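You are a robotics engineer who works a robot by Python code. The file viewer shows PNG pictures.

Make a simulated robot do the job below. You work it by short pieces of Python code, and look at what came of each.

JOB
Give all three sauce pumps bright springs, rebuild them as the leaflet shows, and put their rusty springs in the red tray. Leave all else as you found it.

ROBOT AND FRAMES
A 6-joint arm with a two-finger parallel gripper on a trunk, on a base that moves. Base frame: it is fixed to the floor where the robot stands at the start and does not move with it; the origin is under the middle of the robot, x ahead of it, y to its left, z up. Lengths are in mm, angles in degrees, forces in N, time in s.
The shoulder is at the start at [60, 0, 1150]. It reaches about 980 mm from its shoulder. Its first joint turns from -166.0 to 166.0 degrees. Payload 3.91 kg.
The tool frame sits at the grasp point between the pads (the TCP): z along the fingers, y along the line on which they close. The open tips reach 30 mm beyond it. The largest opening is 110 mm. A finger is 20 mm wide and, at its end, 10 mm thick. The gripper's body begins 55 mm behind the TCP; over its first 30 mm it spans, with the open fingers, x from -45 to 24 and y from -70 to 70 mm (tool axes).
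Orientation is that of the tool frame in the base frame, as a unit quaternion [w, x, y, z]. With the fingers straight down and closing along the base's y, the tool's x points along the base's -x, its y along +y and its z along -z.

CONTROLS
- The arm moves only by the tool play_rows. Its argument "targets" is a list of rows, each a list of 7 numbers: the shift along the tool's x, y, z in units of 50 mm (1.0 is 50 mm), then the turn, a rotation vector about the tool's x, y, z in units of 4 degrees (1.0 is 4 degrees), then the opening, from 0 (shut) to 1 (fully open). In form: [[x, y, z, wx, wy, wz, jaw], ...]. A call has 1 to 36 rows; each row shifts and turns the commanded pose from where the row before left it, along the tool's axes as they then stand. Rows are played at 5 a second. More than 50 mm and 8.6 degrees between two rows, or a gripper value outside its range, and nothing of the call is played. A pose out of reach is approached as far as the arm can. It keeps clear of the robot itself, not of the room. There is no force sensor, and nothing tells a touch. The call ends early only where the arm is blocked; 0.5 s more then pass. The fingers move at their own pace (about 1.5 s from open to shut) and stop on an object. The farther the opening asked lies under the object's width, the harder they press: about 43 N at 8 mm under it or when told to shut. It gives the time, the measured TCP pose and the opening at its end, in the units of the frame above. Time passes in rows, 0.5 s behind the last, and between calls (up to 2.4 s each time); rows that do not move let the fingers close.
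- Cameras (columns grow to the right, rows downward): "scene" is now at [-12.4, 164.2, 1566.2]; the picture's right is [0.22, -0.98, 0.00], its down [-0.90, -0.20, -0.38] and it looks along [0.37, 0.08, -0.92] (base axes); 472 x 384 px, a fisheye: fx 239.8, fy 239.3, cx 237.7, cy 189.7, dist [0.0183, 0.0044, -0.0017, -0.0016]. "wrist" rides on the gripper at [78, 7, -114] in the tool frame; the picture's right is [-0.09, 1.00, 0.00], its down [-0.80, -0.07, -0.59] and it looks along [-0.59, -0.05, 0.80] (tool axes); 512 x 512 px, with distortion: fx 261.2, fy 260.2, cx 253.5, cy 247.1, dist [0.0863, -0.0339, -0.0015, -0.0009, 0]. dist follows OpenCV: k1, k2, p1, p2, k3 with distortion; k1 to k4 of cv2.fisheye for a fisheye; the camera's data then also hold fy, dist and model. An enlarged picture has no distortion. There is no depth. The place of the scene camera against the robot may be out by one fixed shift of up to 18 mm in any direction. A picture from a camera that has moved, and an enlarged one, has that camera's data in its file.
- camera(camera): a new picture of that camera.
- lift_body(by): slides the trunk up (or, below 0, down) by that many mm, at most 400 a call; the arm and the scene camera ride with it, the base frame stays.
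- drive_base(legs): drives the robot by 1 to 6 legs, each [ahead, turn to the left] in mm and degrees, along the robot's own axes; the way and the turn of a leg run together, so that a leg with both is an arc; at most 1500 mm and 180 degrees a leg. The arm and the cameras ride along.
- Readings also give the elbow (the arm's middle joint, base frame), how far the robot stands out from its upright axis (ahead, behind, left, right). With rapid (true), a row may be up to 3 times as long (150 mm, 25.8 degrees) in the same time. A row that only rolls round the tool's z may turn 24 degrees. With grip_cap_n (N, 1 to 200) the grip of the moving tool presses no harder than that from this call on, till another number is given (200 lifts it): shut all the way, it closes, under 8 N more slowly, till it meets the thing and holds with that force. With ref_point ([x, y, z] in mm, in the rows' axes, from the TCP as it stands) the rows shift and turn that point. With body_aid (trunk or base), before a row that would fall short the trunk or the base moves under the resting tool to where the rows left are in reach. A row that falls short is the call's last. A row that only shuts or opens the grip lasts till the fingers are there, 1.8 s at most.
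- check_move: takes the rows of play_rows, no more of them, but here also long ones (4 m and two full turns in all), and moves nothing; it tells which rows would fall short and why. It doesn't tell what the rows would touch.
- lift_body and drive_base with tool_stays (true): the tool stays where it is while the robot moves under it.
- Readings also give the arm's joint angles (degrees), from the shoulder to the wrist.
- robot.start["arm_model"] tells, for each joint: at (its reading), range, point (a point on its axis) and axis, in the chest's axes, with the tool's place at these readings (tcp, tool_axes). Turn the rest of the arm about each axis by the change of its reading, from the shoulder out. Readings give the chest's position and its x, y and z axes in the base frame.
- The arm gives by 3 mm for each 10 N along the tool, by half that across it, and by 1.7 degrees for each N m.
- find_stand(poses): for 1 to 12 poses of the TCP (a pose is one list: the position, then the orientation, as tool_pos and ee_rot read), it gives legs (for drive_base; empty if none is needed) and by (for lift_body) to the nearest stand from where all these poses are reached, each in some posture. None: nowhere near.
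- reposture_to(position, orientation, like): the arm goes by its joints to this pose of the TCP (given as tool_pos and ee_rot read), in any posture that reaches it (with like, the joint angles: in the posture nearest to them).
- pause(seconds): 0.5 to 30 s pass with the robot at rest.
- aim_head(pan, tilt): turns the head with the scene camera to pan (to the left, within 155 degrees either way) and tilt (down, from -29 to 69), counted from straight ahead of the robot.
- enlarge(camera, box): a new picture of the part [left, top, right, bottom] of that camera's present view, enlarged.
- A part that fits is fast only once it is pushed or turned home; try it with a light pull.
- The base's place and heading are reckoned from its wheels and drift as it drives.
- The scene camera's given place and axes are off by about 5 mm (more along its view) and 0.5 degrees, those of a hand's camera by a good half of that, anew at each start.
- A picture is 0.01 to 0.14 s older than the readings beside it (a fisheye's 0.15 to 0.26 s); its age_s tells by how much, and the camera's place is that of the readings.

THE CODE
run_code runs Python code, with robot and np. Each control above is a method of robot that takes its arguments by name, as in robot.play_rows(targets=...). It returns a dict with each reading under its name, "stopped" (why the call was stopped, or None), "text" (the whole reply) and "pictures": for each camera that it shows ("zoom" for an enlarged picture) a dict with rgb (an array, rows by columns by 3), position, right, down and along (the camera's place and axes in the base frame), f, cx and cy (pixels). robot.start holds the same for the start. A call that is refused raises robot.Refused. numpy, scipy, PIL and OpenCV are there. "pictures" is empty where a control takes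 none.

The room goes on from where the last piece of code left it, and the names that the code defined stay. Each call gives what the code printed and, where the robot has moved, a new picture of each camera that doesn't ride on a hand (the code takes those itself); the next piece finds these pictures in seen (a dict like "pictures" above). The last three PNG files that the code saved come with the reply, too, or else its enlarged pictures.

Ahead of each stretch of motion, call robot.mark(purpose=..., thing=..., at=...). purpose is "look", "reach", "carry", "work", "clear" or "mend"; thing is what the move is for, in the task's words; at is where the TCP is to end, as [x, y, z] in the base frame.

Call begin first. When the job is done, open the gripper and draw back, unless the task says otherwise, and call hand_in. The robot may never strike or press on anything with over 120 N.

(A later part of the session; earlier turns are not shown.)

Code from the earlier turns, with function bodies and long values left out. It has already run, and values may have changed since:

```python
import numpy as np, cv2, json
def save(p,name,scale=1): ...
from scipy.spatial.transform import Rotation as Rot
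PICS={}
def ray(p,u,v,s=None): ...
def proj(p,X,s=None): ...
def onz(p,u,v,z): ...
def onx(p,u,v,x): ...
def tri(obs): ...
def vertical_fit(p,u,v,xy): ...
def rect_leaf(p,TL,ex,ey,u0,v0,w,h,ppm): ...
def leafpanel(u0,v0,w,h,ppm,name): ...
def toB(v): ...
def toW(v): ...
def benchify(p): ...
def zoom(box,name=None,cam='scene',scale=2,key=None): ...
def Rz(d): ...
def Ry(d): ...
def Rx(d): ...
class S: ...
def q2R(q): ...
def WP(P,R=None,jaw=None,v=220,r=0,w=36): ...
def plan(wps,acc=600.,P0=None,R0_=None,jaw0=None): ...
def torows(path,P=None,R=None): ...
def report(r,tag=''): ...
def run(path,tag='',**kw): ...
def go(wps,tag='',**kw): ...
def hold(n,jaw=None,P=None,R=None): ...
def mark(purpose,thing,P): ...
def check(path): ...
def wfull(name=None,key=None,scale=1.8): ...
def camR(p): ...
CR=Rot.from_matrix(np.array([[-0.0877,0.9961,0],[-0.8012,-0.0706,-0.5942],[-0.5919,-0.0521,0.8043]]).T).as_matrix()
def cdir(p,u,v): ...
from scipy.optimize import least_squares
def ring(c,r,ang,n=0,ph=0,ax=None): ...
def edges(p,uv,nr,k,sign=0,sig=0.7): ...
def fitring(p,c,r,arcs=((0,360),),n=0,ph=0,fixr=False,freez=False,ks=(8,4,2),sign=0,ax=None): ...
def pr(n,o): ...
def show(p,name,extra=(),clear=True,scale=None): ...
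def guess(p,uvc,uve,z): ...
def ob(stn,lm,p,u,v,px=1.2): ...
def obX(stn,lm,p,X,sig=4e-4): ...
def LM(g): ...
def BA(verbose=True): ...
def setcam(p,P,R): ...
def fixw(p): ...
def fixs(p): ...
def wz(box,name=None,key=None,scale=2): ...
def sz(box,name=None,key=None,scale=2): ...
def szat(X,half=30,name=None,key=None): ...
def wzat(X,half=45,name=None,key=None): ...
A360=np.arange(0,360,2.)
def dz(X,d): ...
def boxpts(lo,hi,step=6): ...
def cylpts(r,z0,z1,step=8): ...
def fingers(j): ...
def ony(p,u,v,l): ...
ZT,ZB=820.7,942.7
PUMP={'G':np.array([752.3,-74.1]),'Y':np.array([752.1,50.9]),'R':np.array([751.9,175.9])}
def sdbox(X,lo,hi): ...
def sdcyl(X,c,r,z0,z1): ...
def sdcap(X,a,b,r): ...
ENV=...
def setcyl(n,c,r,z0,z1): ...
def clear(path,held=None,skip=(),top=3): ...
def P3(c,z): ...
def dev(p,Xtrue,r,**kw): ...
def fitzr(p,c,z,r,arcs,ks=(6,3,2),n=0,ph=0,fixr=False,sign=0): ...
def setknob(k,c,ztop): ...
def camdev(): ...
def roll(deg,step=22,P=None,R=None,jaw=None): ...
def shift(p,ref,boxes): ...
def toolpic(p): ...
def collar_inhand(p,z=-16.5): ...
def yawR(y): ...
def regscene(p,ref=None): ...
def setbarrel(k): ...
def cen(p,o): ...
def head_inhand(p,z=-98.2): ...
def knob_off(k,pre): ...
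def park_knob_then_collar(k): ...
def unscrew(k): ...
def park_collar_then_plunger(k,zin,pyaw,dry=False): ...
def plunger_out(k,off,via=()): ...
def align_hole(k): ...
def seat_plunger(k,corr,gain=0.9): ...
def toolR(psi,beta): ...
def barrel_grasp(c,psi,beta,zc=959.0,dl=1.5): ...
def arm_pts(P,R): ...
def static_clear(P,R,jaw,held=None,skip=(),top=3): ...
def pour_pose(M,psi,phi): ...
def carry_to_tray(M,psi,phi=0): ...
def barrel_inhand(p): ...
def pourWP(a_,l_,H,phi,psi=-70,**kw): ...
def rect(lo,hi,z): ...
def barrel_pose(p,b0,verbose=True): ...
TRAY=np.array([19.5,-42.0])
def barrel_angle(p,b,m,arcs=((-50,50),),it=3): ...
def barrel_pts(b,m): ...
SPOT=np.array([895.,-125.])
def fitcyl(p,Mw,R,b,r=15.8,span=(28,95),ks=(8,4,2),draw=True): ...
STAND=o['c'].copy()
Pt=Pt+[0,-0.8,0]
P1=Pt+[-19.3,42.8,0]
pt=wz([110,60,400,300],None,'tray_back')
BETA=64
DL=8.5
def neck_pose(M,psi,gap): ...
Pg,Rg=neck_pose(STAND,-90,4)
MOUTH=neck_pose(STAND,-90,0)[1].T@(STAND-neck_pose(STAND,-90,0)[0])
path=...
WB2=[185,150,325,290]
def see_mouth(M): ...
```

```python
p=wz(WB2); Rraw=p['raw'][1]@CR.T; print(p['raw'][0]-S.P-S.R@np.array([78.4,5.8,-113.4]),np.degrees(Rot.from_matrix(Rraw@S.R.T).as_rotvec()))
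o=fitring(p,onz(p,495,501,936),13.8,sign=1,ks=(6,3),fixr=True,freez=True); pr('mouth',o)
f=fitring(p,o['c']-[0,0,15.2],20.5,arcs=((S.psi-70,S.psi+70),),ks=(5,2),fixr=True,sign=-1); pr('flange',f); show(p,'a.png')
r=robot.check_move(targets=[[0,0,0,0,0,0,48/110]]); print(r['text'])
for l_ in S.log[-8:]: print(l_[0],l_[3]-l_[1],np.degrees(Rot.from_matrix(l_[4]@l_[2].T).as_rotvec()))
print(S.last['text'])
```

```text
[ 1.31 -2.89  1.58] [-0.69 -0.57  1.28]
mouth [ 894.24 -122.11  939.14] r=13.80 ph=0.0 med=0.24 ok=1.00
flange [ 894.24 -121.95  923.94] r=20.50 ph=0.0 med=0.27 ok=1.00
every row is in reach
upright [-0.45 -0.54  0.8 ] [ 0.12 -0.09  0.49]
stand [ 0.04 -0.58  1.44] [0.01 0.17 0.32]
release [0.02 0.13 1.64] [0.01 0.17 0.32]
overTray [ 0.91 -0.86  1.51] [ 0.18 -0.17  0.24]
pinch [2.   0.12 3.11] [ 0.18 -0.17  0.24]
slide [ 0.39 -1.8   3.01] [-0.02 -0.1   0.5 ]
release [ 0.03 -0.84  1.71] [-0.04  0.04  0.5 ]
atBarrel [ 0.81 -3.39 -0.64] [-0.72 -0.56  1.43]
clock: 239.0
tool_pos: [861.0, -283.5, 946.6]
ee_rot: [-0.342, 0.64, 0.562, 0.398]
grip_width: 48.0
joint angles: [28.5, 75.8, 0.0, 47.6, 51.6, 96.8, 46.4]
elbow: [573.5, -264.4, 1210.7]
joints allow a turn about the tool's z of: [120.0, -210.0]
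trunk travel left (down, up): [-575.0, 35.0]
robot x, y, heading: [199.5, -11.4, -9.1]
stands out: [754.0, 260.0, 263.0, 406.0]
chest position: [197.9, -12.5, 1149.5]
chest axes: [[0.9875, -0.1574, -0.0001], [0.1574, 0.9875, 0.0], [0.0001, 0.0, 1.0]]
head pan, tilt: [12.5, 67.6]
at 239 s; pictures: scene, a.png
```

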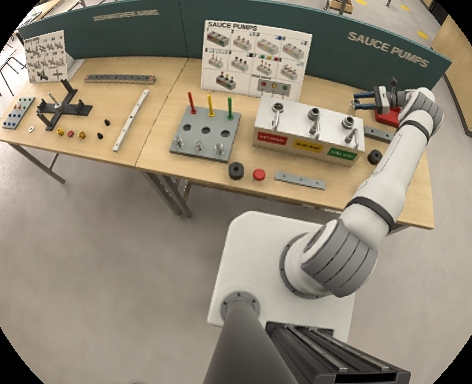

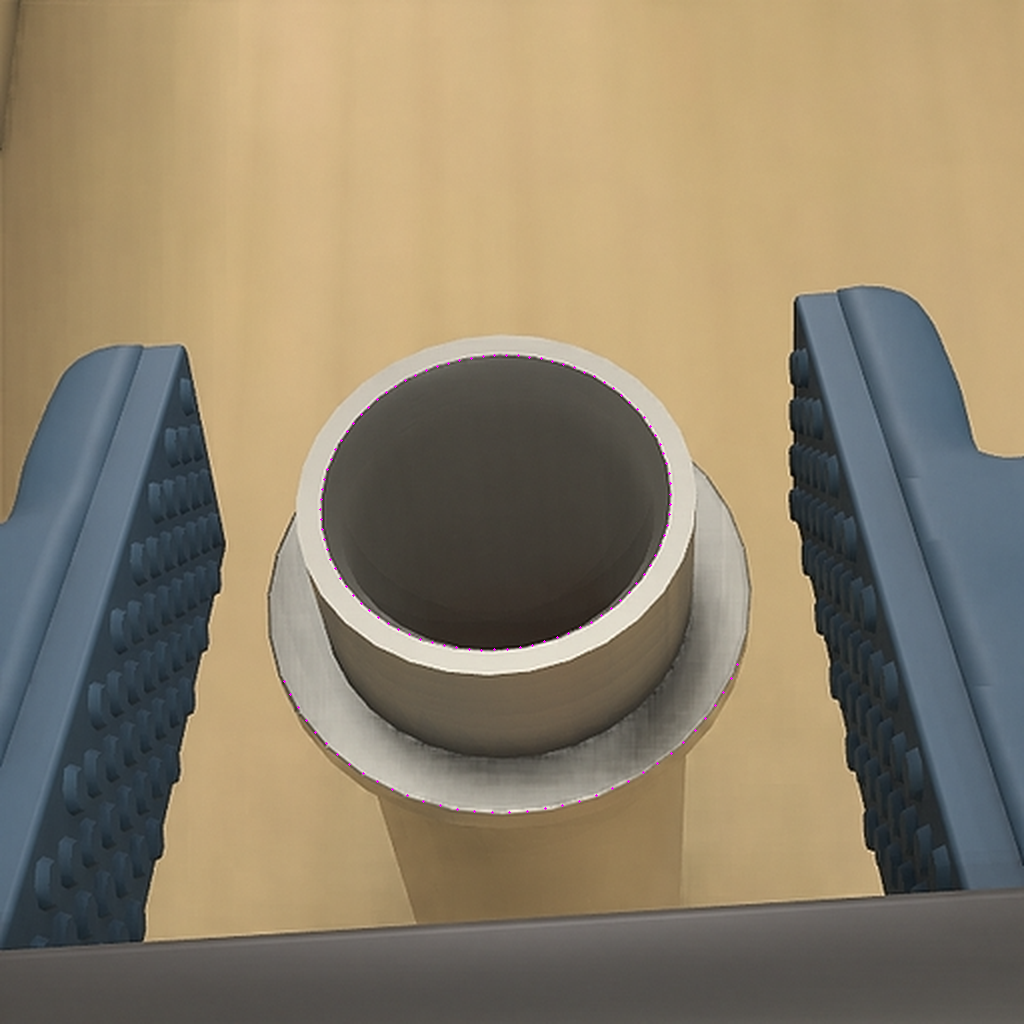

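```python
Mseen=o['c']; P1,R1=neck_pose(Mseen,-90,1.5)
run([(P1,R1,48),(P1,R1,33.5),(P1,R1,33.5)],'narrow'); print(camdev())
def see_mouth(M,ks=(8,4,2)):
    p=wz(WB2); o=fitring(p,M,13.8,sign=1,ks=ks,fixr=True,freez=True); pr('mouth',o)
    f=fitring(p,o['c']-[0,0,15.2],20.5,arcs=((S.psi-45,S.psi+45),),ks=(5,2),fixr=True,sign=-1); pr('flange',f); show(p,'a.png')
    print('in tool',S.R.T@(o['c']-S.P),'corner above flange %.2f'%((S.P+S.R@[-10,0,30])[2]-o['c'][2]+15.2)); return o['c']
M2=see_mouth(Mseen)
```

```text
narrow t=239.8 cmd=[ 894.24 -136.19  947.58] err=[ 0.91 -0.96 -0.78] rot=[-0.72 -0.56  1.43] grip=33.9 J=[28.3, 75.4, 0.0, 48.5, 51.7, 96.4, 46.2] chestz=1149.5 stopped=None
[-0.03 -2.21  0.84]
mouth [ 894.52 -122.33  938.72] r=13.80 ph=0.0 med=0.25 ok=1.00
flange [ 894.61 -122.17  923.52] r=20.50 ph=0.0 med=0.21 ok=1.00
in tool [-1.89  0.29 16.34] corner above flange 1.92
at 240 s; pictures: scene, a.png
```

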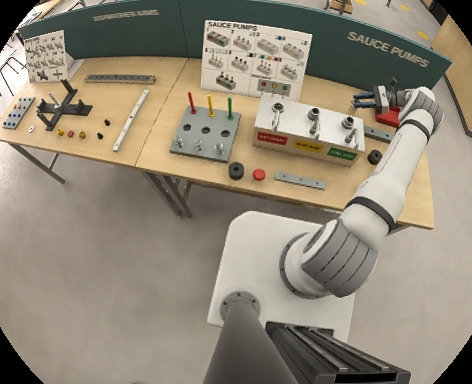

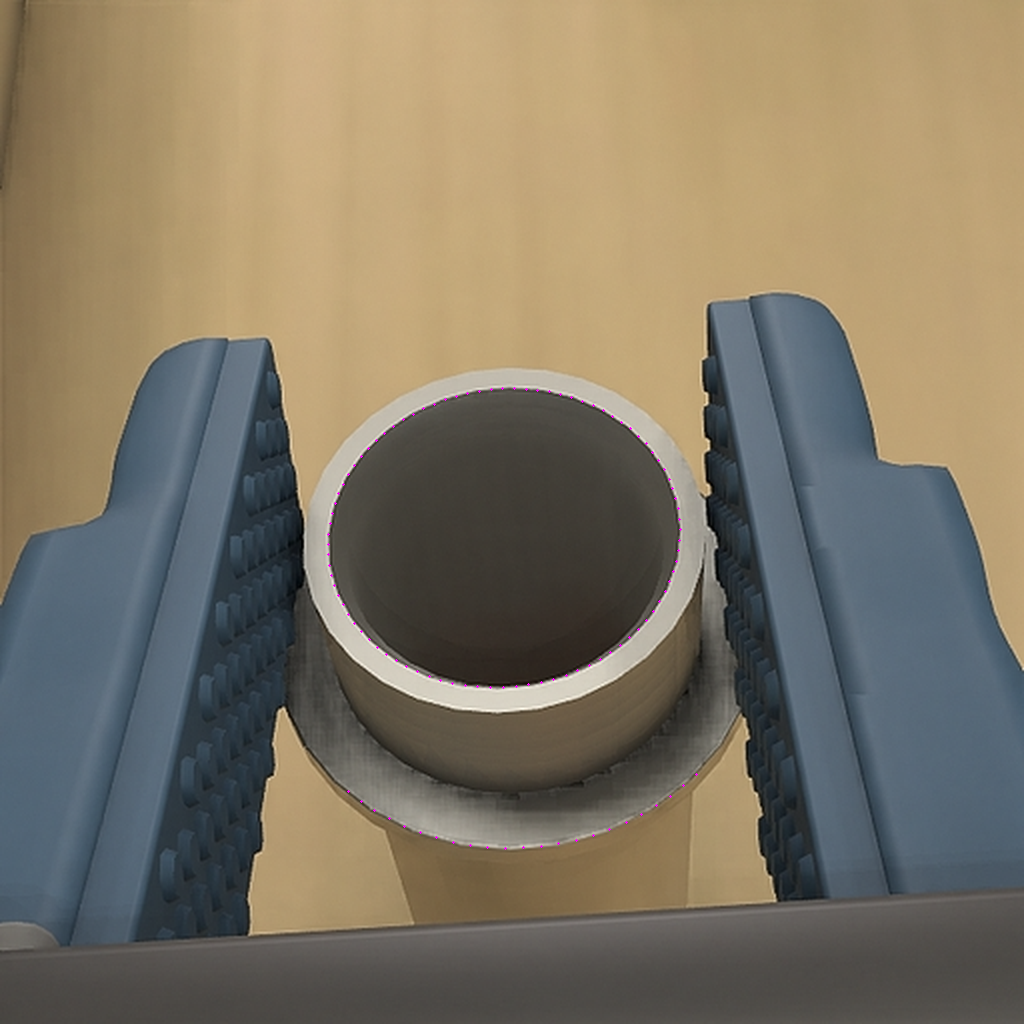

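```python
P1=S.P+[0.2,0,-3.5]
run([(P1,S.R,33.5),(P1,S.R,33.5),(P1,S.R,33.5),(P1,S.R,0)],'gripBarrel')
M2=see_mouth(M2); S.m=S.R.T@(M2-S.P)
BARH=barrel_pts(BETA,S.m); ENV.pop('barrelR')
# tilt in free air, high enough that a swing could touch nothing
def pour_pose(M,psi,phi):
    R=toolR(psi,S.b-90-phi); return np.array(M,float)-R@S.m,R
S.b=BETA
Pp,Rp=pour_pose([975,-330,ZT+165],-70,0)
path=plan([WP(S.P+[0,0,55],v=90,r=25),WP(Pp,Rp,w=30)]); clear(path,(BARH,31),skip=[('held','table')],top=4); check(path)
print([arm_pts(P,R)[1].round() for P,R,j in path])
```

```text
gripBarrel t=240.9 cmd=[ 894.44 -136.19  944.08] err=[-0.32 -2.75  1.62] rot=[-0.5  -0.45  1.29] grip=31.5 J=[28.3, 75.8, 0.0, 48.0, 51.8, 96.6, 46.4] chestz=1149.5 stopped=None
mouth [ 894.45 -122.14  937.26] r=13.80 ph=0.0 med=0.25 ok=1.00
flange [ 894.57 -122.03  922.06] r=20.50 ph=0.0 med=0.28 ok=1.00
in tool [ 0.03  0.01 15.61] corner above flange -0.12
rows 20 clear: [(('held', 'tray'), np.float64(24.0), 9), (('held', 'block'), np.float64(42.2), 5), (('fing', 'box'), np.float64(61.4), 0), (('body', 'box'), np.float64(64.7), 0)]
20 every row is in reach
[np.float64(728.0), np.float64(726.0), np.float64(725.0), np.float64(727.0), np.float64(732.0), np.float64(736.0), np.float64(739.0), np.float64(742.0), np.float64(744.0), np.float64(745.0), np.float64(745.0), np.float64(745.0), np.float64(744.0), np.float64(743.0), np.float64(741.0), np.float64(739.0), np.float64(737.0), np.float64(735.0), np.float64(732.0), np.float64(732.0)]
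at 241 s; pictures: scene, a.png
```

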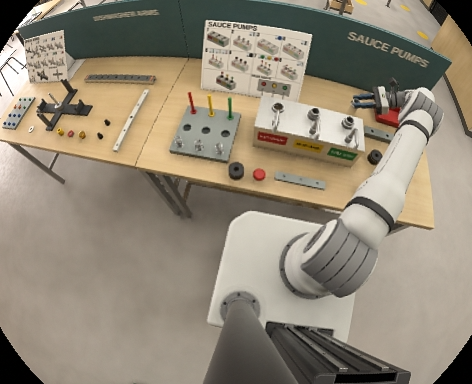

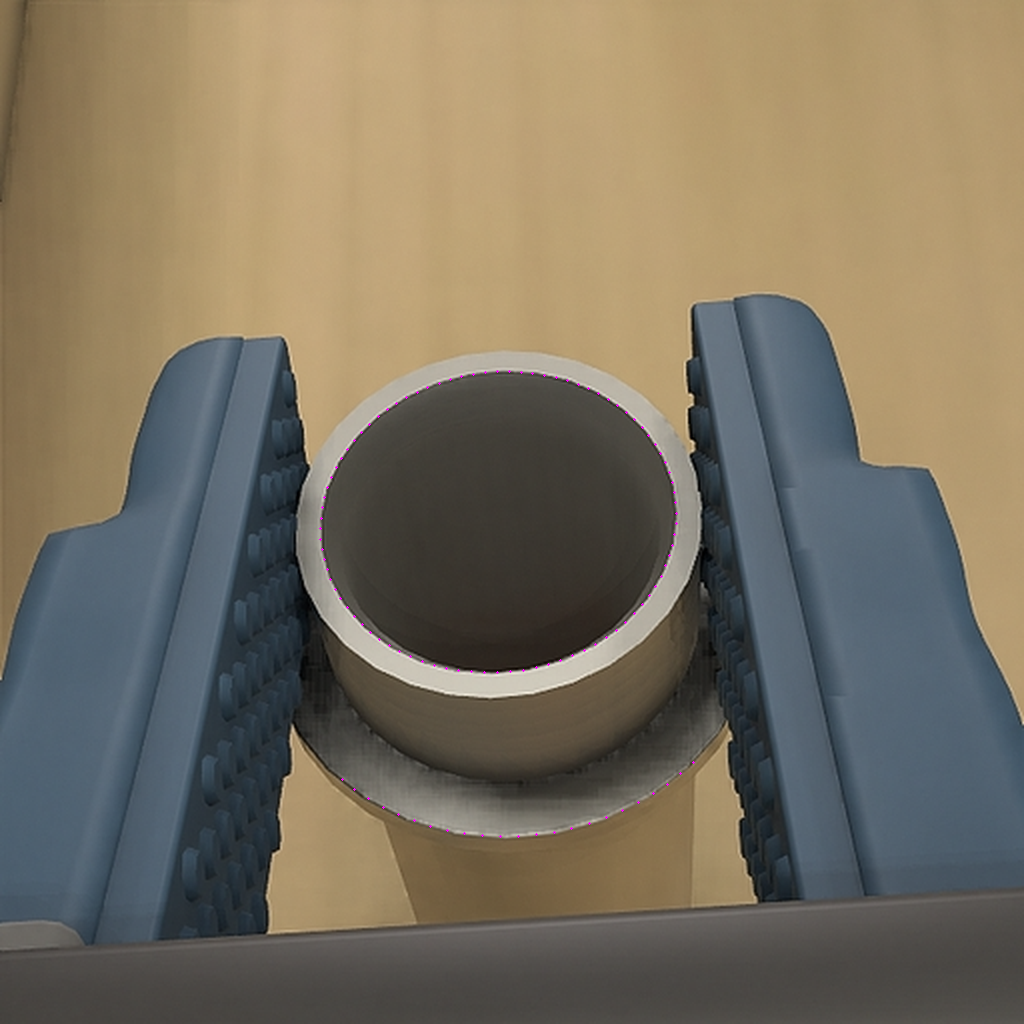

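```python
Pp,Rp=pour_pose([975,-330,ZT+165],-70,-5)
path=plan([WP(S.P+[0,0,58],v=90,r=22),WP(Pp,Rp,w=30)])
mark('carry','barrel with the rusty spring',Pp); run(path,'level'); print(camdev())
p=wz(WB2); q,bb,mm=barrel_angle(p,S.b,S.m,arcs=((-45,45),)); show(q,'a.png')
```

```text
level t=245.2 cmd=[ 973.08 -324.77 1000.29] err=[ 2.77 -0.49  3.91] rot=[-0.19 -0.49  1.17] grip=31.3 J=[22.0, 65.5, 0.0, 43.8, -18.1, 56.7, 55.1] chestz=1149.5 stopped=None
[ 1.42 -1.93  3.14]
beta 64.0 mouth [ 0.51  0.08 14.63] med 0.48 0.35 flange-mouth [ -0.36   0.11 -15.2 ]
beta 62.1 mouth [-0.31 -0.   15.97] med 0.24 0.60 flange-mouth [  0.16   0.24 -15.2 ]
beta 62.1 mouth [-0.28  0.   15.93] med 0.23 0.47 flange-mouth [  0.13   0.22 -15.2 ]
at 245 s; pictures: scene, a.png
```

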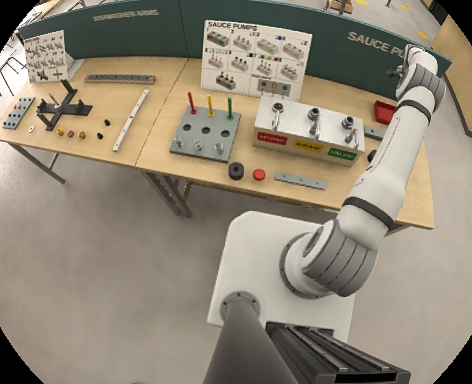

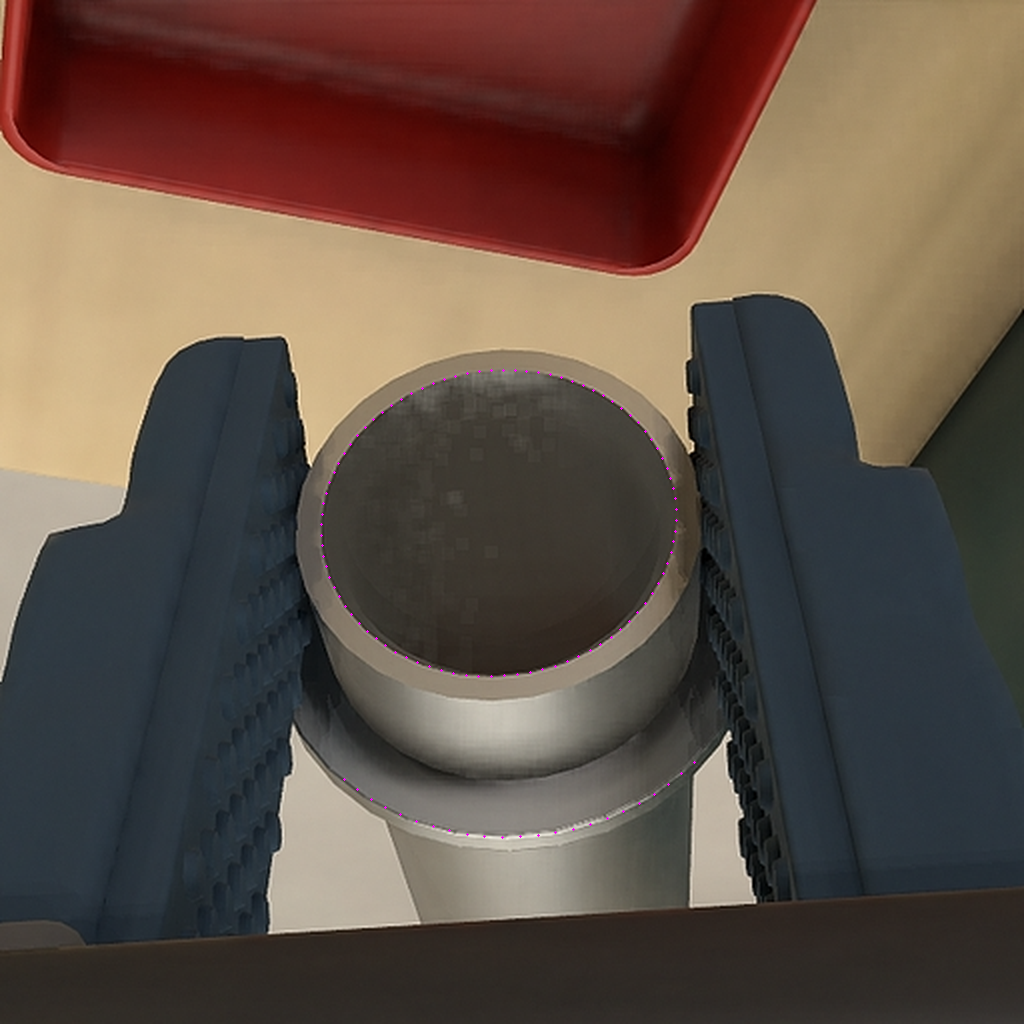

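```python
def rawerr():
    p=benchify(robot.camera(camera='wrist')['pictures']['wrist']); Rr=camR(p)@CR.T
    return p['position']-S.P-S.R@np.array([78.4,5.8,-113.4]),np.degrees(Rot.from_matrix(Rr@S.R.T).as_rotvec())
print(rawerr())
S.R=Rot.from_rotvec(np.radians([-0.4,-0.55,1.05])).as_matrix()@S.R; S.P=S.P+[0,-1.7,1.3]
print(rawerr())
S.b,S.m=bb,mm; BARH=barrel_pts(S.b,S.m)
ENV['tray']=lambda X:np.maximum(sdbox(X-[*TRAY,0],[930,-426,ZT],[1038,-269,857]),-sdbox(X-[*TRAY,0],[933,-423,ZT+3],[1035,-272,1000]))
path=plan([pourWP(985,-358,68,0,v=110,r=14),pourWP(994,-378,47,22,w=22,v=60)]); clear(path,(BARH,31),top=4); check(path)
mark('work','rusty spring into the red tray',pourWP(996,-380,40,32)['P'])
run(path,'tip22'); print(rawerr())
p=wz([150,60,380,290],'a.png'); barrel_angle(wz(WB2),S.b,S.m,arcs=((-45,45),),it=2)
```

```text
(array([ 1.42, -1.93,  3.14]), array([-0.19, -0.56,  1.18]))
(array([ 4.16, -0.13,  2.94]), array([ 0.21, -0.01,  0.14]))
rows 11 clear: [(('held', 'tray'), np.float64(9.8), 10), (('fing', 'tray'), np.float64(11.2), 10), (('fing', 'table'), np.float64(30.1), 10), (('cam', 'tray'), np.float64(30.2), 10)]
11 every row is in reach
tip22 t=247.9 cmd=[ 989.76 -366.37  877.73] err=[2.25 0.77 0.87] rot=[-0.29  0.03  0.16] grip=31.3 J=[19.4, 77.7, 0.0, 48.5, -69.1, 39.6, 101.5] chestz=1149.5 stopped=None
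(array([ 2.54, -0.92,  2.59]), array([-0.36,  0.  , -0.02]))
beta 62.0 mouth [-4.16 -0.63 21.54] med 0.52 0.59 flange-mouth [  0.91   0.12 -15.2 ]
beta 64.9 mouth [-9.74 -0.66 29.01] med 0.35 0.59 flange-mouth [  1.25   0.14 -15.2 ]
at 249 s; pictures: scene, a.png
```

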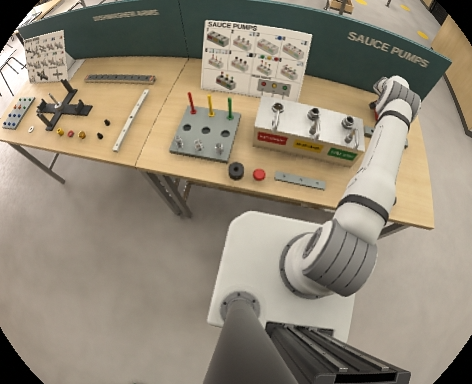

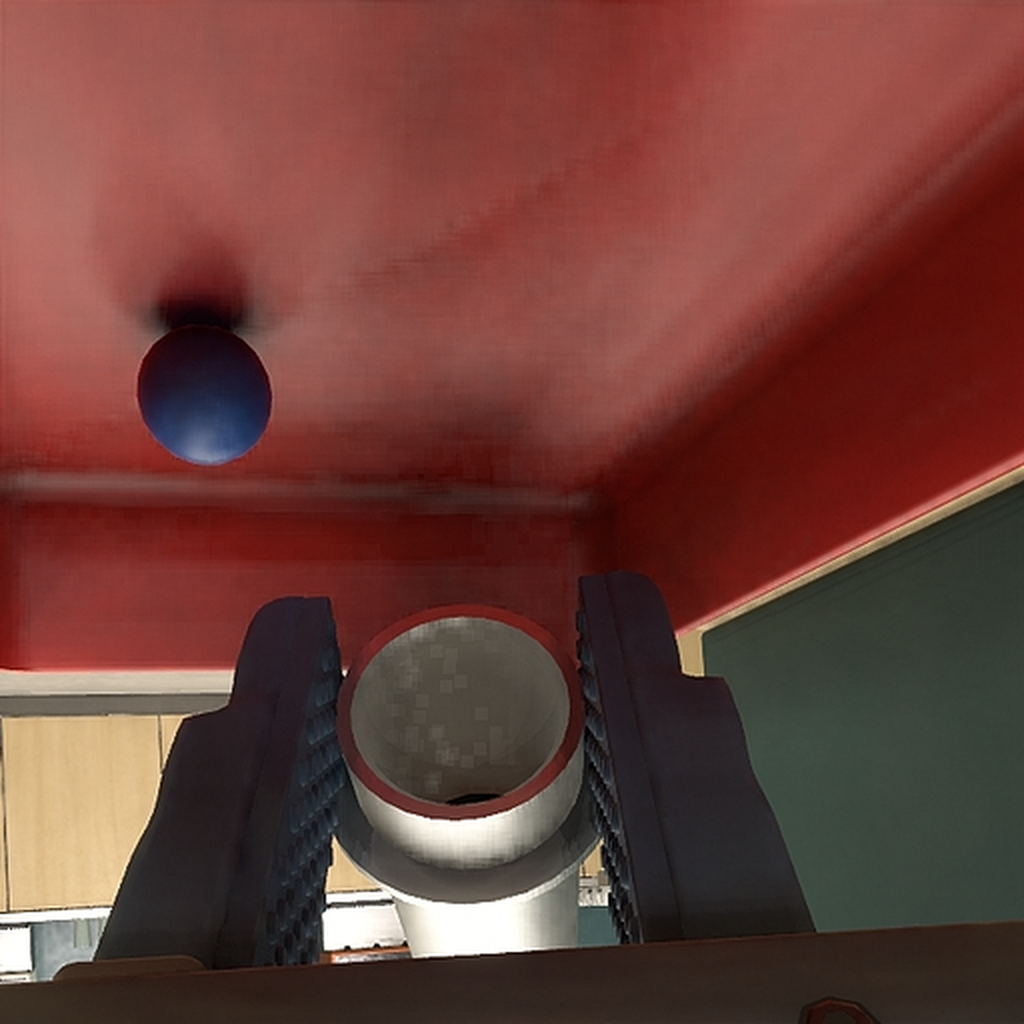

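```python
def find_ball(p,r=8.0,zf=ZT+3):
    im=p['rgb'].astype(int); m=((im[...,2]>im[...,0]+12)&(im[...,2]>im[...,1]+10)).astype(np.uint8)
    n,lab,st_,ce=cv2.connectedComponentsWithStats(m); return [(ce[i].round(),st_[i,4],onz(p,*(ce[i]*p['scale']),zf+r)) for i in range(1,n) if st_[i,4]>150]
print(find_ball(p)); print(onz(p,204,394,ZT+3+8), 134/2/p['f']*((onz(p,204,394,ZT+11)-p['position'])@p['along']))
p2=wz([150,60,380,290]); print(find_ball(p2))
path=plan([pourWP(996,-380,42,33,w=14,v=40)]); clear(path,(BARH,31),top=4)
run(path,'tip33')
p=wz([130,40,390,300],'a.png'); print(find_ball(p))
```

```text
[(array([104., 209.]), np.int32(1915), array([ 964.79, -378.75,  831.7 ]))]
[ 963.69 -371.96  831.7 ] 15.50709050082907
[(array([149., 262.]), np.int32(1179), array([ 981.57, -417.3 ,  831.7 ]))]
rows 5 clear: [(('fing', 'tray'), np.float64(9.2), 4), (('held', 'tray'), np.float64(9.3), 2), (('cam', 'table'), np.float64(14.2), 4), (('body', 'tray'), np.float64(18.0), 4)]
tip33 t=250.6 cmd=[ 991.19 -366.78  870.18] err=[ 2.51 -0.47  2.32] rot=[-0.49 -0.19 -0.03] grip=31.3 J=[18.0, 80.1, 0.0, 50.1, -88.8, 43.8, 119.9] chestz=1149.5 stopped=None
[(array([162., 273.]), np.int32(182), array([ 986.49, -447.19,  831.7 ]))]
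at 251 s; pictures: scene, a.png
```

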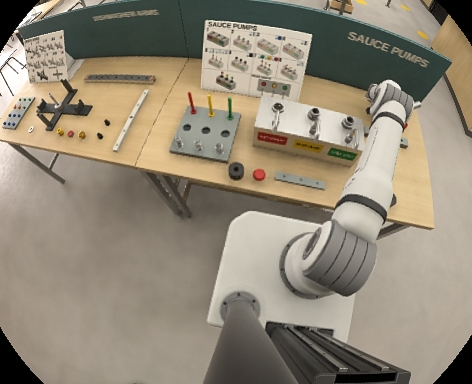

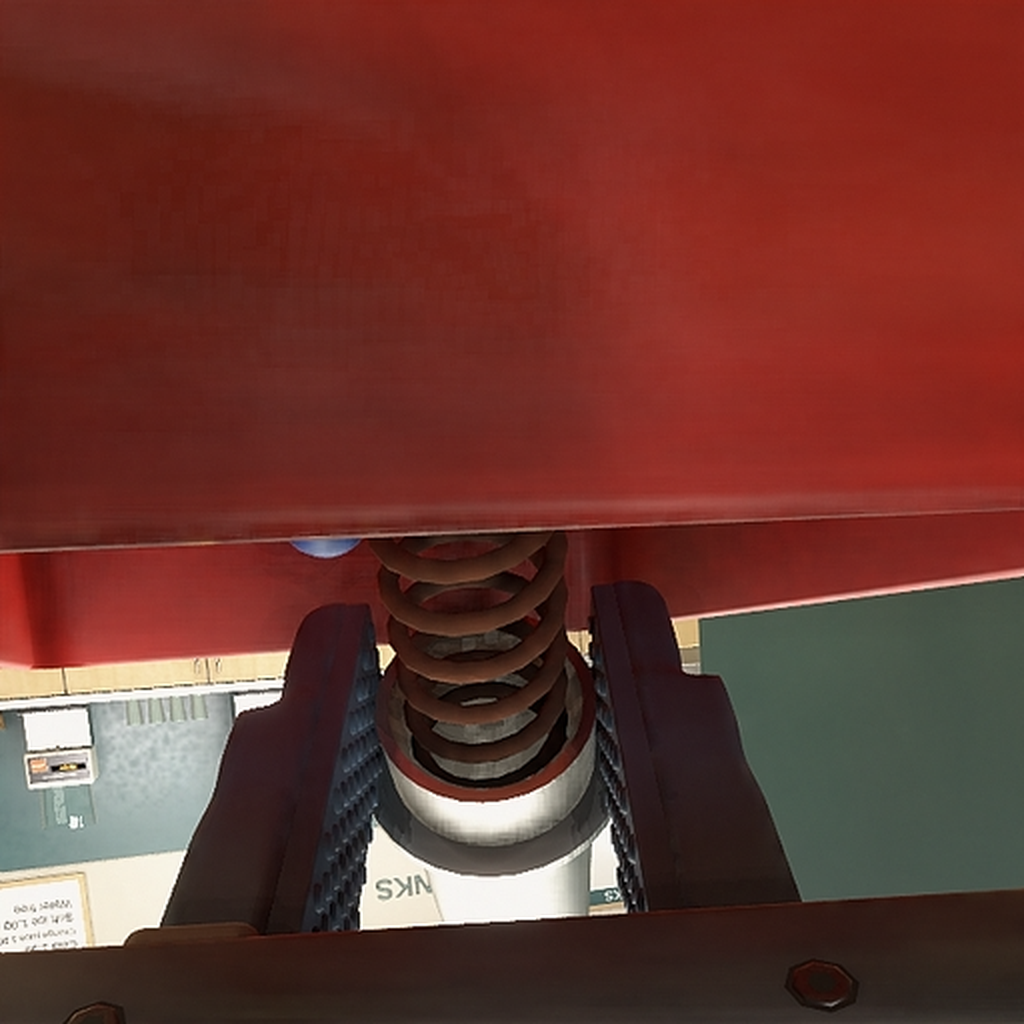

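```python
path=plan([pourWP(1001,-394,53,33,v=40,r=5),pourWP(1000,-392,80,24,v=80,w=25)]); clear(path,(BARH,31),top=4); check(path)
run(path,'drawback')
p=wz([110,20,400,300],'a.png'); print(find_ball(p))
```

```text
rows 5 clear: [(('fing', 'tray'), np.float64(7.1), 1), (('held', 'tray'), np.float64(7.5), 1), (('cam', 'tray'), np.float64(9.7), 2), (('cam', 'table'), np.float64(16.5), 0)]
5 every row is in reach
drawback t=252.3 cmd=[ 995.65 -380.04  910.29] err=[ 2.12 -0.43  2.01] rot=[-0.48 -0.39  0.34] grip=31.3 J=[20.0, 75.8, 0.0, 47.9, -70.0, 40.2, 100.5] chestz=1149.5 stopped=None
[(array([171., 176.]), np.int32(1110), array([ 981.6 , -415.47,  831.7 ]))]
at 252 s; pictures: scene, a.png
```

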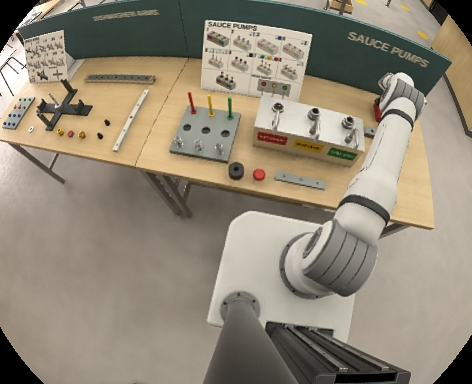

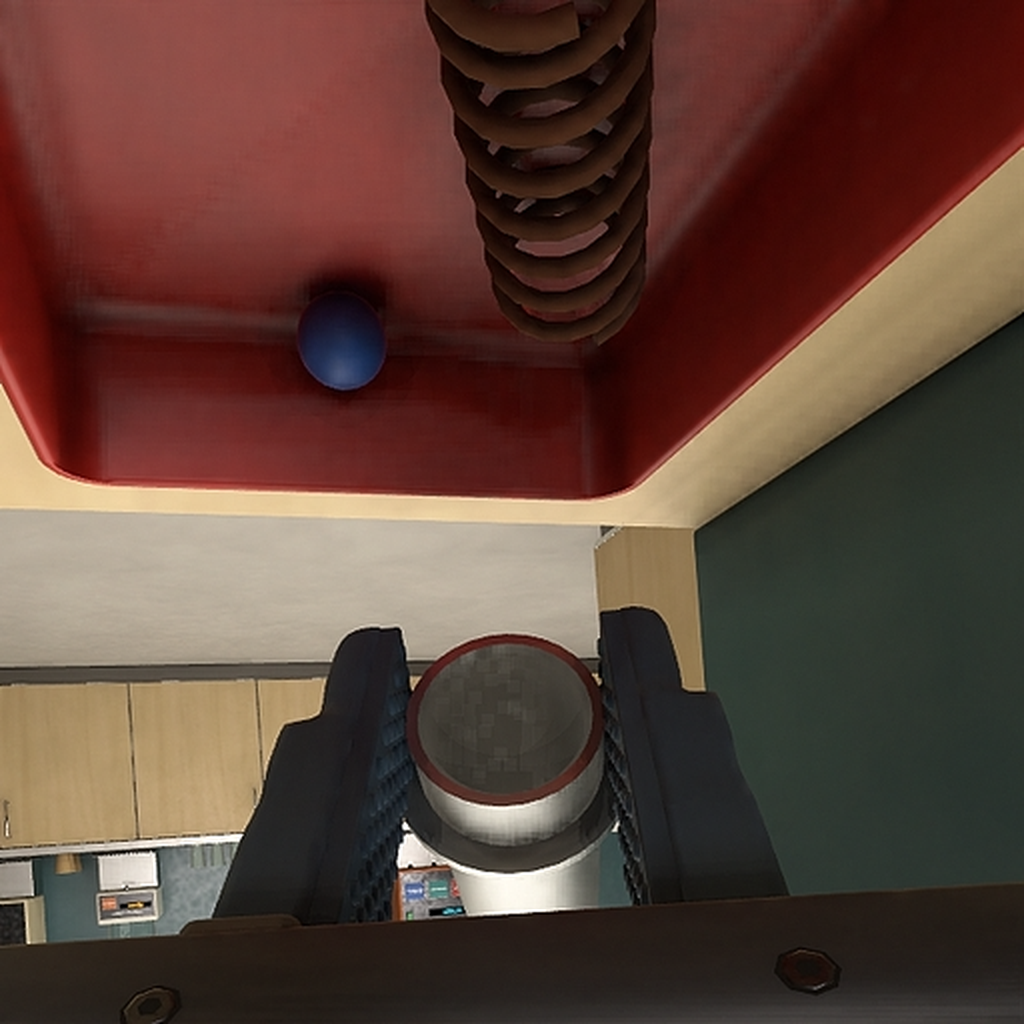

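```python
def upright_pose(c,zm,psi=-60):
    R=toolR(psi,S.b); return P3(c,zm)-R@S.m,R
S.b=62.6; c=PUMP['R']
def path_back(c):
    Pu,Ru=upright_pose(c,954+120+9)
    return plan([WP([955,-300,1000],toolR(-69,-16),r=45,w=34),WP([868,c[1]*.4-95,1095],toolR(-64,36),r=70,w=34),WP(Pu+[6,-10,32],toolR(-60,S.b-1.5),r=20,w=34),WP(Pu,Ru,v=70)])
path=path_back(c); clear(path,(BARH,31),top=5); check(path); print([arm_pts(P,R)[2].round() for P,R,j in path])
```

```text
rows 22 clear: [(('held', 'bossR'), np.float64(8.8), 21), (('held', 'box'), np.float64(20.1), 21), (('fing', 'tray'), np.float64(30.7), 0), (('held', 'barrelY'), np.float64(32.4), 16), (('held', 'tray'), np.float64(32.8), 0)]
22 every row is in reach
[np.float64(43.0), np.float64(44.0), np.float64(47.0), np.float64(51.0), np.float64(57.0), np.float64(62.0), np.float64(67.0), np.float64(72.0), np.float64(76.0), np.float64(81.0), np.float64(85.0), np.float64(89.0), np.float64(92.0), np.float64(94.0), np.float64(95.0), np.float64(96.0), np.float64(96.0), np.float64(96.0), np.float64(96.0), np.float64(96.0), np.float64(95.0), np.float64(94.0)]
at 252 s; pictures: scene
```

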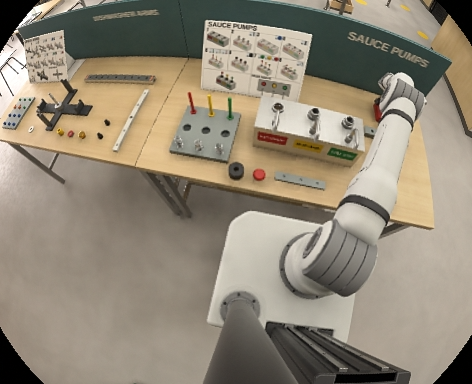

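```python
mark('carry','barrel of the ketchup pump',upright_pose(c,972.7)[0]); run(path,'overSeat'); print(rawerr())
p=wz([110,60,400,350],'a.png','barR_back')
ps=regscene(szat(P3(c,1010),36,None,'s_barR_back')); print(ps['reg'])
Mw=S.P+S.R@S.m
x,n,ax=fitcyl(ps,Mw,S.R,S.b,span=(30,112))
show(ps,'b.png',[ring(P3(c,954),16.85,A360)])
q,bb,mm=barrel_angle(wz(WB2),S.b,S.m,arcs=((-45,45),),it=2)
```

```text
overSeat t=257.2 cmd=[ 758.91  163.76 1090.58] err=[ 2.14  1.03 -3.08] rot=[-0.63 -0.38 -0.01] grip=31.3 J=[1.2, 43.2, 0.0, 90.9, 49.1, 90.0, 37.8] chestz=1149.5 stopped=None
(array([ 2.93,  2.61, -1.27]), array([-0.56, -0.36,  0.05]))
(array([-0.2,  1.2]), 6)
outline: shift 1.36 beta 62.87 r 15.93 med 0.18 ok 0.93 n [ 0.02  1.   -0.  ]
beta 62.6 mouth [-0.29  0.02 15.8 ] med 0.19 0.21 flange-mouth [  0.04   0.04 -15.2 ]
beta 62.2 mouth [-0.43  0.01 16.02] med 0.19 0.25 flange-mouth [  0.13   0.03 -15.2 ]
at 257 s; pictures: scene, a.png, b.png
```

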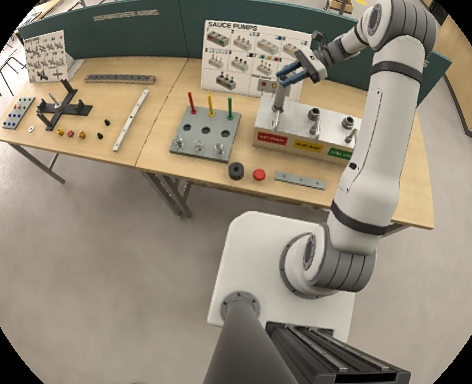

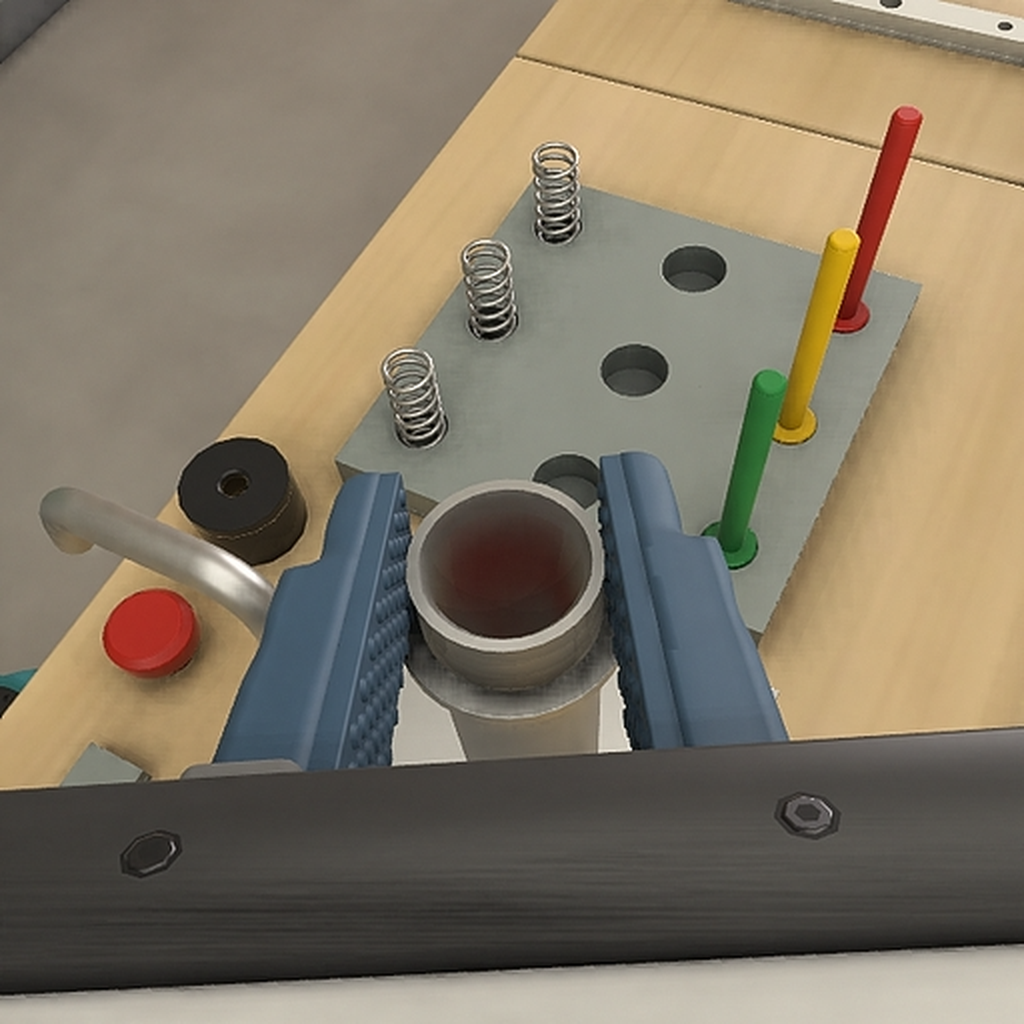

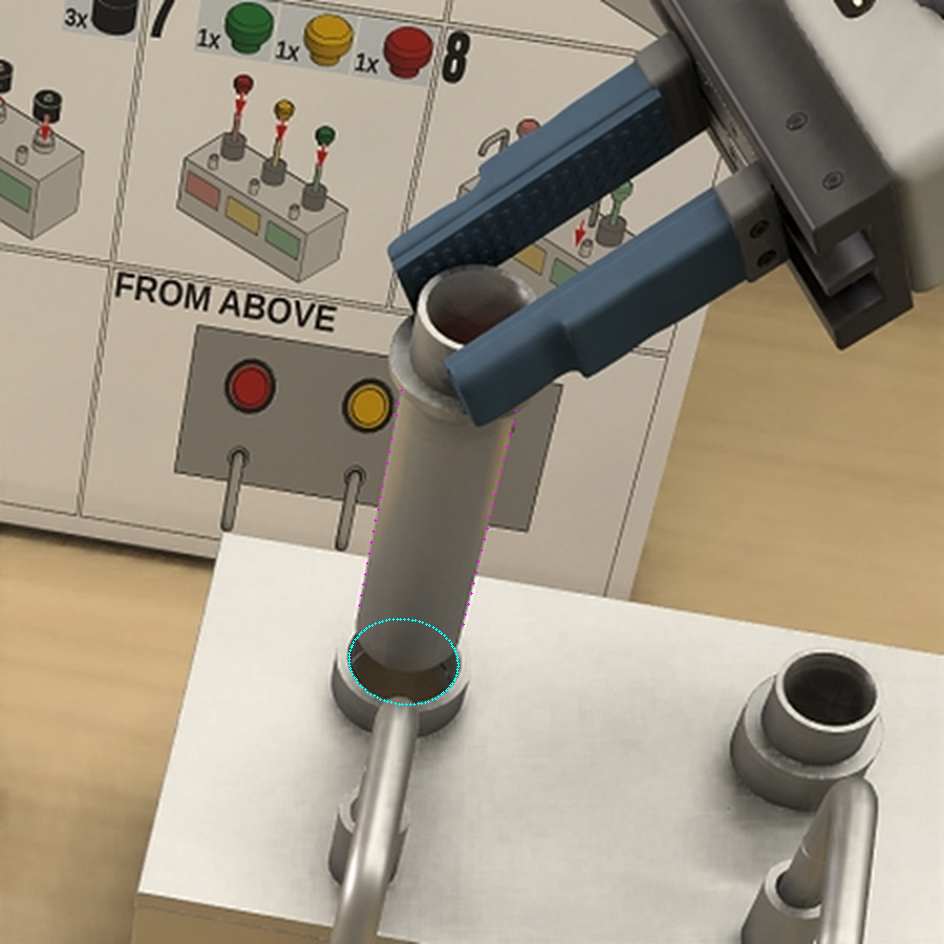

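```python
RAWCP=np.array([78.4,5.8,-113.4])
def rawpose():
    dp,dr=rawerr(); R=Rot.from_rotvec(np.radians(dr)).as_matrix()@S.R
    Pc=S.P+dp+S.R@RAWCP-R@RAWCP
    rm=np.degrees(Rot.from_matrix(S.Rm@S.R.T).as_rotvec())
    R=Rot.from_rotvec(np.radians((dr+rm)/2)).as_matrix()@S.R
    return (Pc+S.Pm)/2,R
def localize(items,verbose=True):
    """items: (landmark xyz, radius or None, kwargs); returns the real tool pose"""
    P0,R0_=rawpose(); obs=[]
    for X,r_,kw in items:
        p=wzat(X,36); setcam(p,P0+R0_@S.cp,R0_@S.cr)
        o=fitring(p,X,r_,fixr=True,**{**dict(ks=(10,4,2),sign=1),**kw})
        cc=camR(p).T@(o['c']-p['position']); 
        if verbose: print(' lm',np.array(X),o['c']-X,'med %.2f ok %.2f'%(o['rms'],o['nok']))
        if o['rms']<0.5 and o['nok']>0.6: obs.append((np.array(X),cc/cc[2],0.25/cc[2]))
    def pose(x): return P0+x[:3],Rot.from_rotvec(np.radians(x[3:])).as_matrix()@R0_
    def res(x):
        P,R=pose(x); out=[x[:3]/0.9,x[3:]/0.1]
        for X,d,sg in obs:
            cc=(R@S.cr).T@(X-P-R@S.cp); out.append((cc[:2]/cc[2]-d[:2])/sg)
        return np.concatenate(out)
    s=least_squares(res,np.zeros(6)); P,R=pose(s.x)
    print('real-cmd',P-S.P,np.degrees(Rot.from_matrix(R@S.R.T).as_rotvec()),'(raw',P0-S.P,') n',len(obs)); return P,R
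Pr,Rr_=localize([(S.L['midM'],16.8,{}),(S.L['midL'],16.8,{})])
mm=np.array([-0.4,0.01,16.0]); Mw=Pr+Rr_@mm; print('mouth',Mw)
ps['draw']=[]; x,n,ax=fitcyl(ps,Mw,Rr_,S.b,span=(30,112))
bot=Mw+n*x[0]-ax*119.5; print('axis',ax,'bottom',bot)
o=fitring(ps,bot,15.2,arcs=((110,250),),ks=(5,2),fixr=True); pr('bottom ring',o)
ob_=fitring(ps,P3(c,954),16.85,arcs=((95,165),(195,265)),ks=(3,2),sign=1,fixr=True); pr('seat',ob_); show(ps,'a.png',scale=2.5)
# the same in the picture taken when it had just been drawn out
pr_=PICS['s_barR_up']; pr_['draw']=[]
pr('then: bottom',fitring(pr_,P3(c,985.5),15.2,arcs=((110,250),),ks=(5,2),fixr=True)); pr('then: seat',fitring(pr_,P3(c,954),16.85,arcs=((95,165),(195,265)),ks=(3,2),sign=1,fixr=True))
```

```text
lm [677.05 421.35 841.86] [ 1.37 -1.    0.  ] med 0.25 ok 1.00
 lm [676.92 496.37 841.86] [ 1.45 -1.18  0.  ] med 0.25 ok 1.00
real-cmd [ 2.17  1.46 -2.09] [-0.55 -0.32  0.06] (raw [ 2.89  1.21 -2.55] ) n 2
mouth [ 754.11  177.29 1080.61]
outline: shift -0.08 beta 62.24 r 15.99 med 0.18 ok 0.95 n [ 0.01  1.   -0.  ]
axis [-0.  0.  1.] bottom [754.41 176.7  961.12]
bottom ring [756.56 176.72 961.12] r=15.20 ph=0.0 med=0.14 ok=0.99
seat [752.09 175.93 954.  ] r=16.85 ph=0.0 med=0.24 ok=0.99
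then: bottom [750.32 175.12 985.5 ] r=15.20 ph=0.0 med=0.23 ok=0.96
then: seat [752.16 175.94 954.  ] r=16.85 ph=0.0 med=0.22 ok=0.99
at 257 s; pictures: a.png
```

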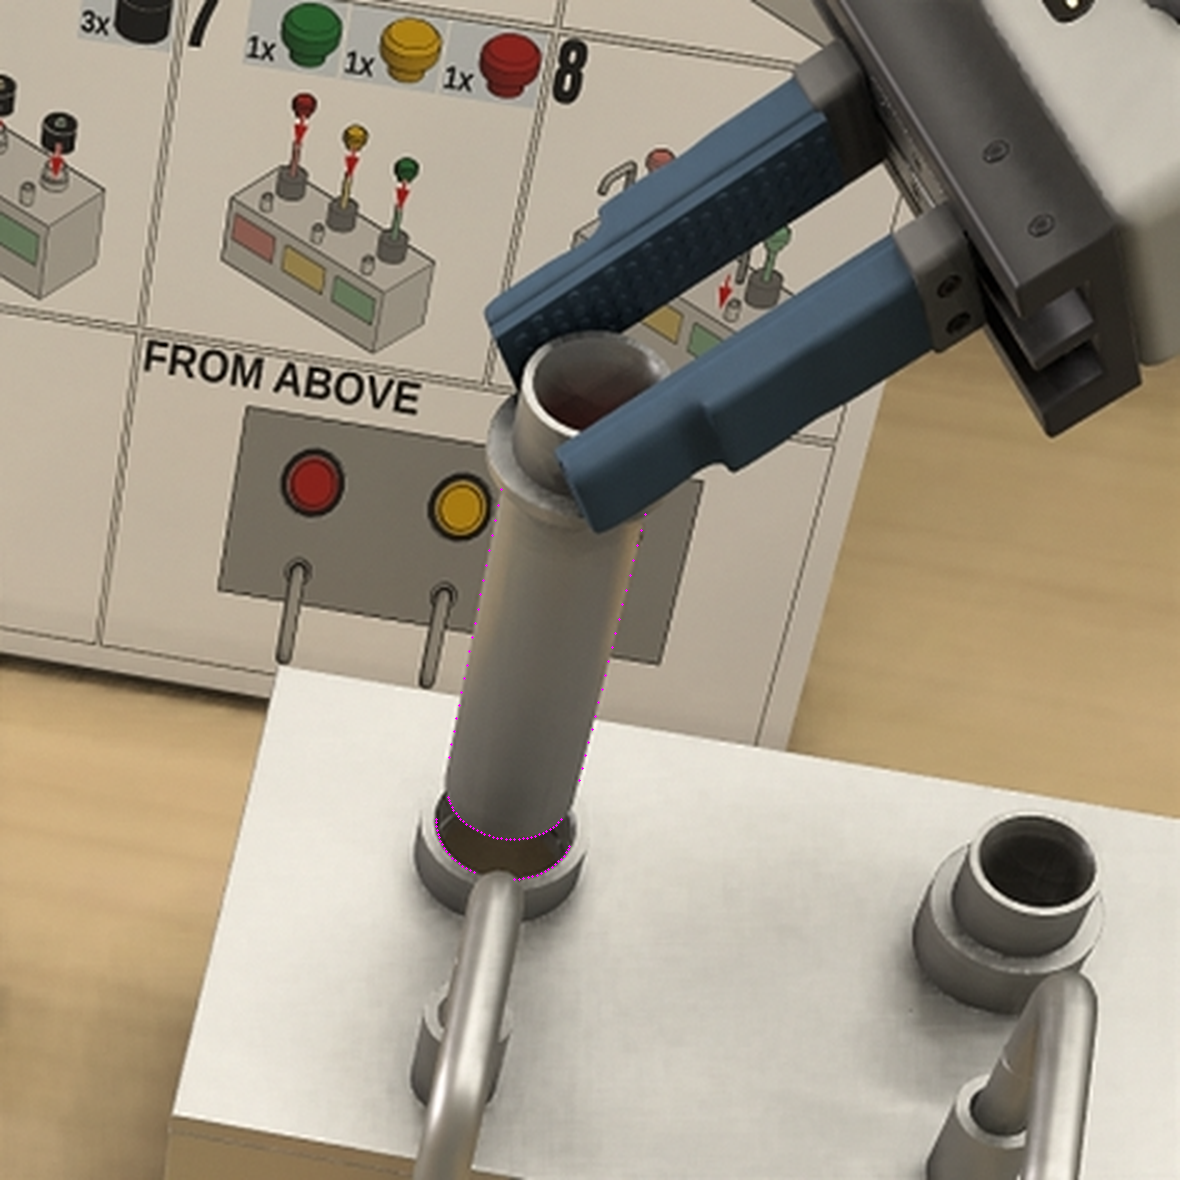

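```python
for nm,pp,M_ in (('then',pr_,P3(c,1105.0)),('now',ps,Mw)):
    pp['draw']=[]
    pr(nm+' mouth',fitring(pp,M_,13.8,arcs=((-30,150),),ks=(5,3,2),sign=1,fixr=True))
    pr(nm+' bottom',fitring(pp,M_-[0,0,119.5],15.2,arcs=((110,250),),ks=(6,3,2),fixr=True))
show(pr_,'a.png'); show(ps,'b.png')
def lean_inhand(p,m,b,span=(45,75)):
    q=dict(p); q['draw']=[]; q['position']=S.cp; q['right'],q['down'],q['along']=S.cr.T
    ts=np.linspace(*span,30)
    def f(x):
        ax=np.array([np.sin(np.radians(b)),np.radians(x[0]),-np.cos(np.radians(b))]); n=np.cross(ax,m-q['position']); n/=np.linalg.norm(n)
        C=m-ts[:,None]*ax; return np.concatenate([proj(q,C+n*x[1],1),proj(q,C-n*x[1],1)])
    x=np.array([0.,16])
    for k in (8,4,2):
        uv=f(x); nr=np.tile([1.,0],(60,1)); E,ok=edges(q,uv,nr,k); s=least_squares(lambda y:(f(y)-E)[:,0][ok],x,loss='cauchy',f_scale=.5); x=s.x
    q['draw'].append(f(x)); print('lean %.2f r %.2f med %.2f ok %.2f'%(*x,np.median(abs(s.fun)),ok.mean())); return q,x[0]
q,l0=lean_inhand(PICS['barR_up'],np.array([1.02,0.02,23.07]),62,(45,80))
q,l1=lean_inhand(wz(WB2),mm,62.3,(45,65)); show(q,'c.png')
```

```text
then mouth [ 754.25  175.52 1105.  ] r=13.80 ph=0.0 med=0.88 ok=0.83
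then bottom [750.31 175.12 985.5 ] r=15.20 ph=0.0 med=0.24 ok=0.96
now mouth [ 754.32  177.3  1080.61] r=13.80 ph=0.0 med=0.12 ok=0.76
now bottom [756.56 176.76 961.11] r=15.20 ph=0.0 med=0.20 ok=1.00
lean -0.05 r 16.02 med 0.27 ok 0.95
lean 0.12 r 16.12 med 0.35 ok 0.82
at 257 s; pictures: a.png, b.png, c.png
```

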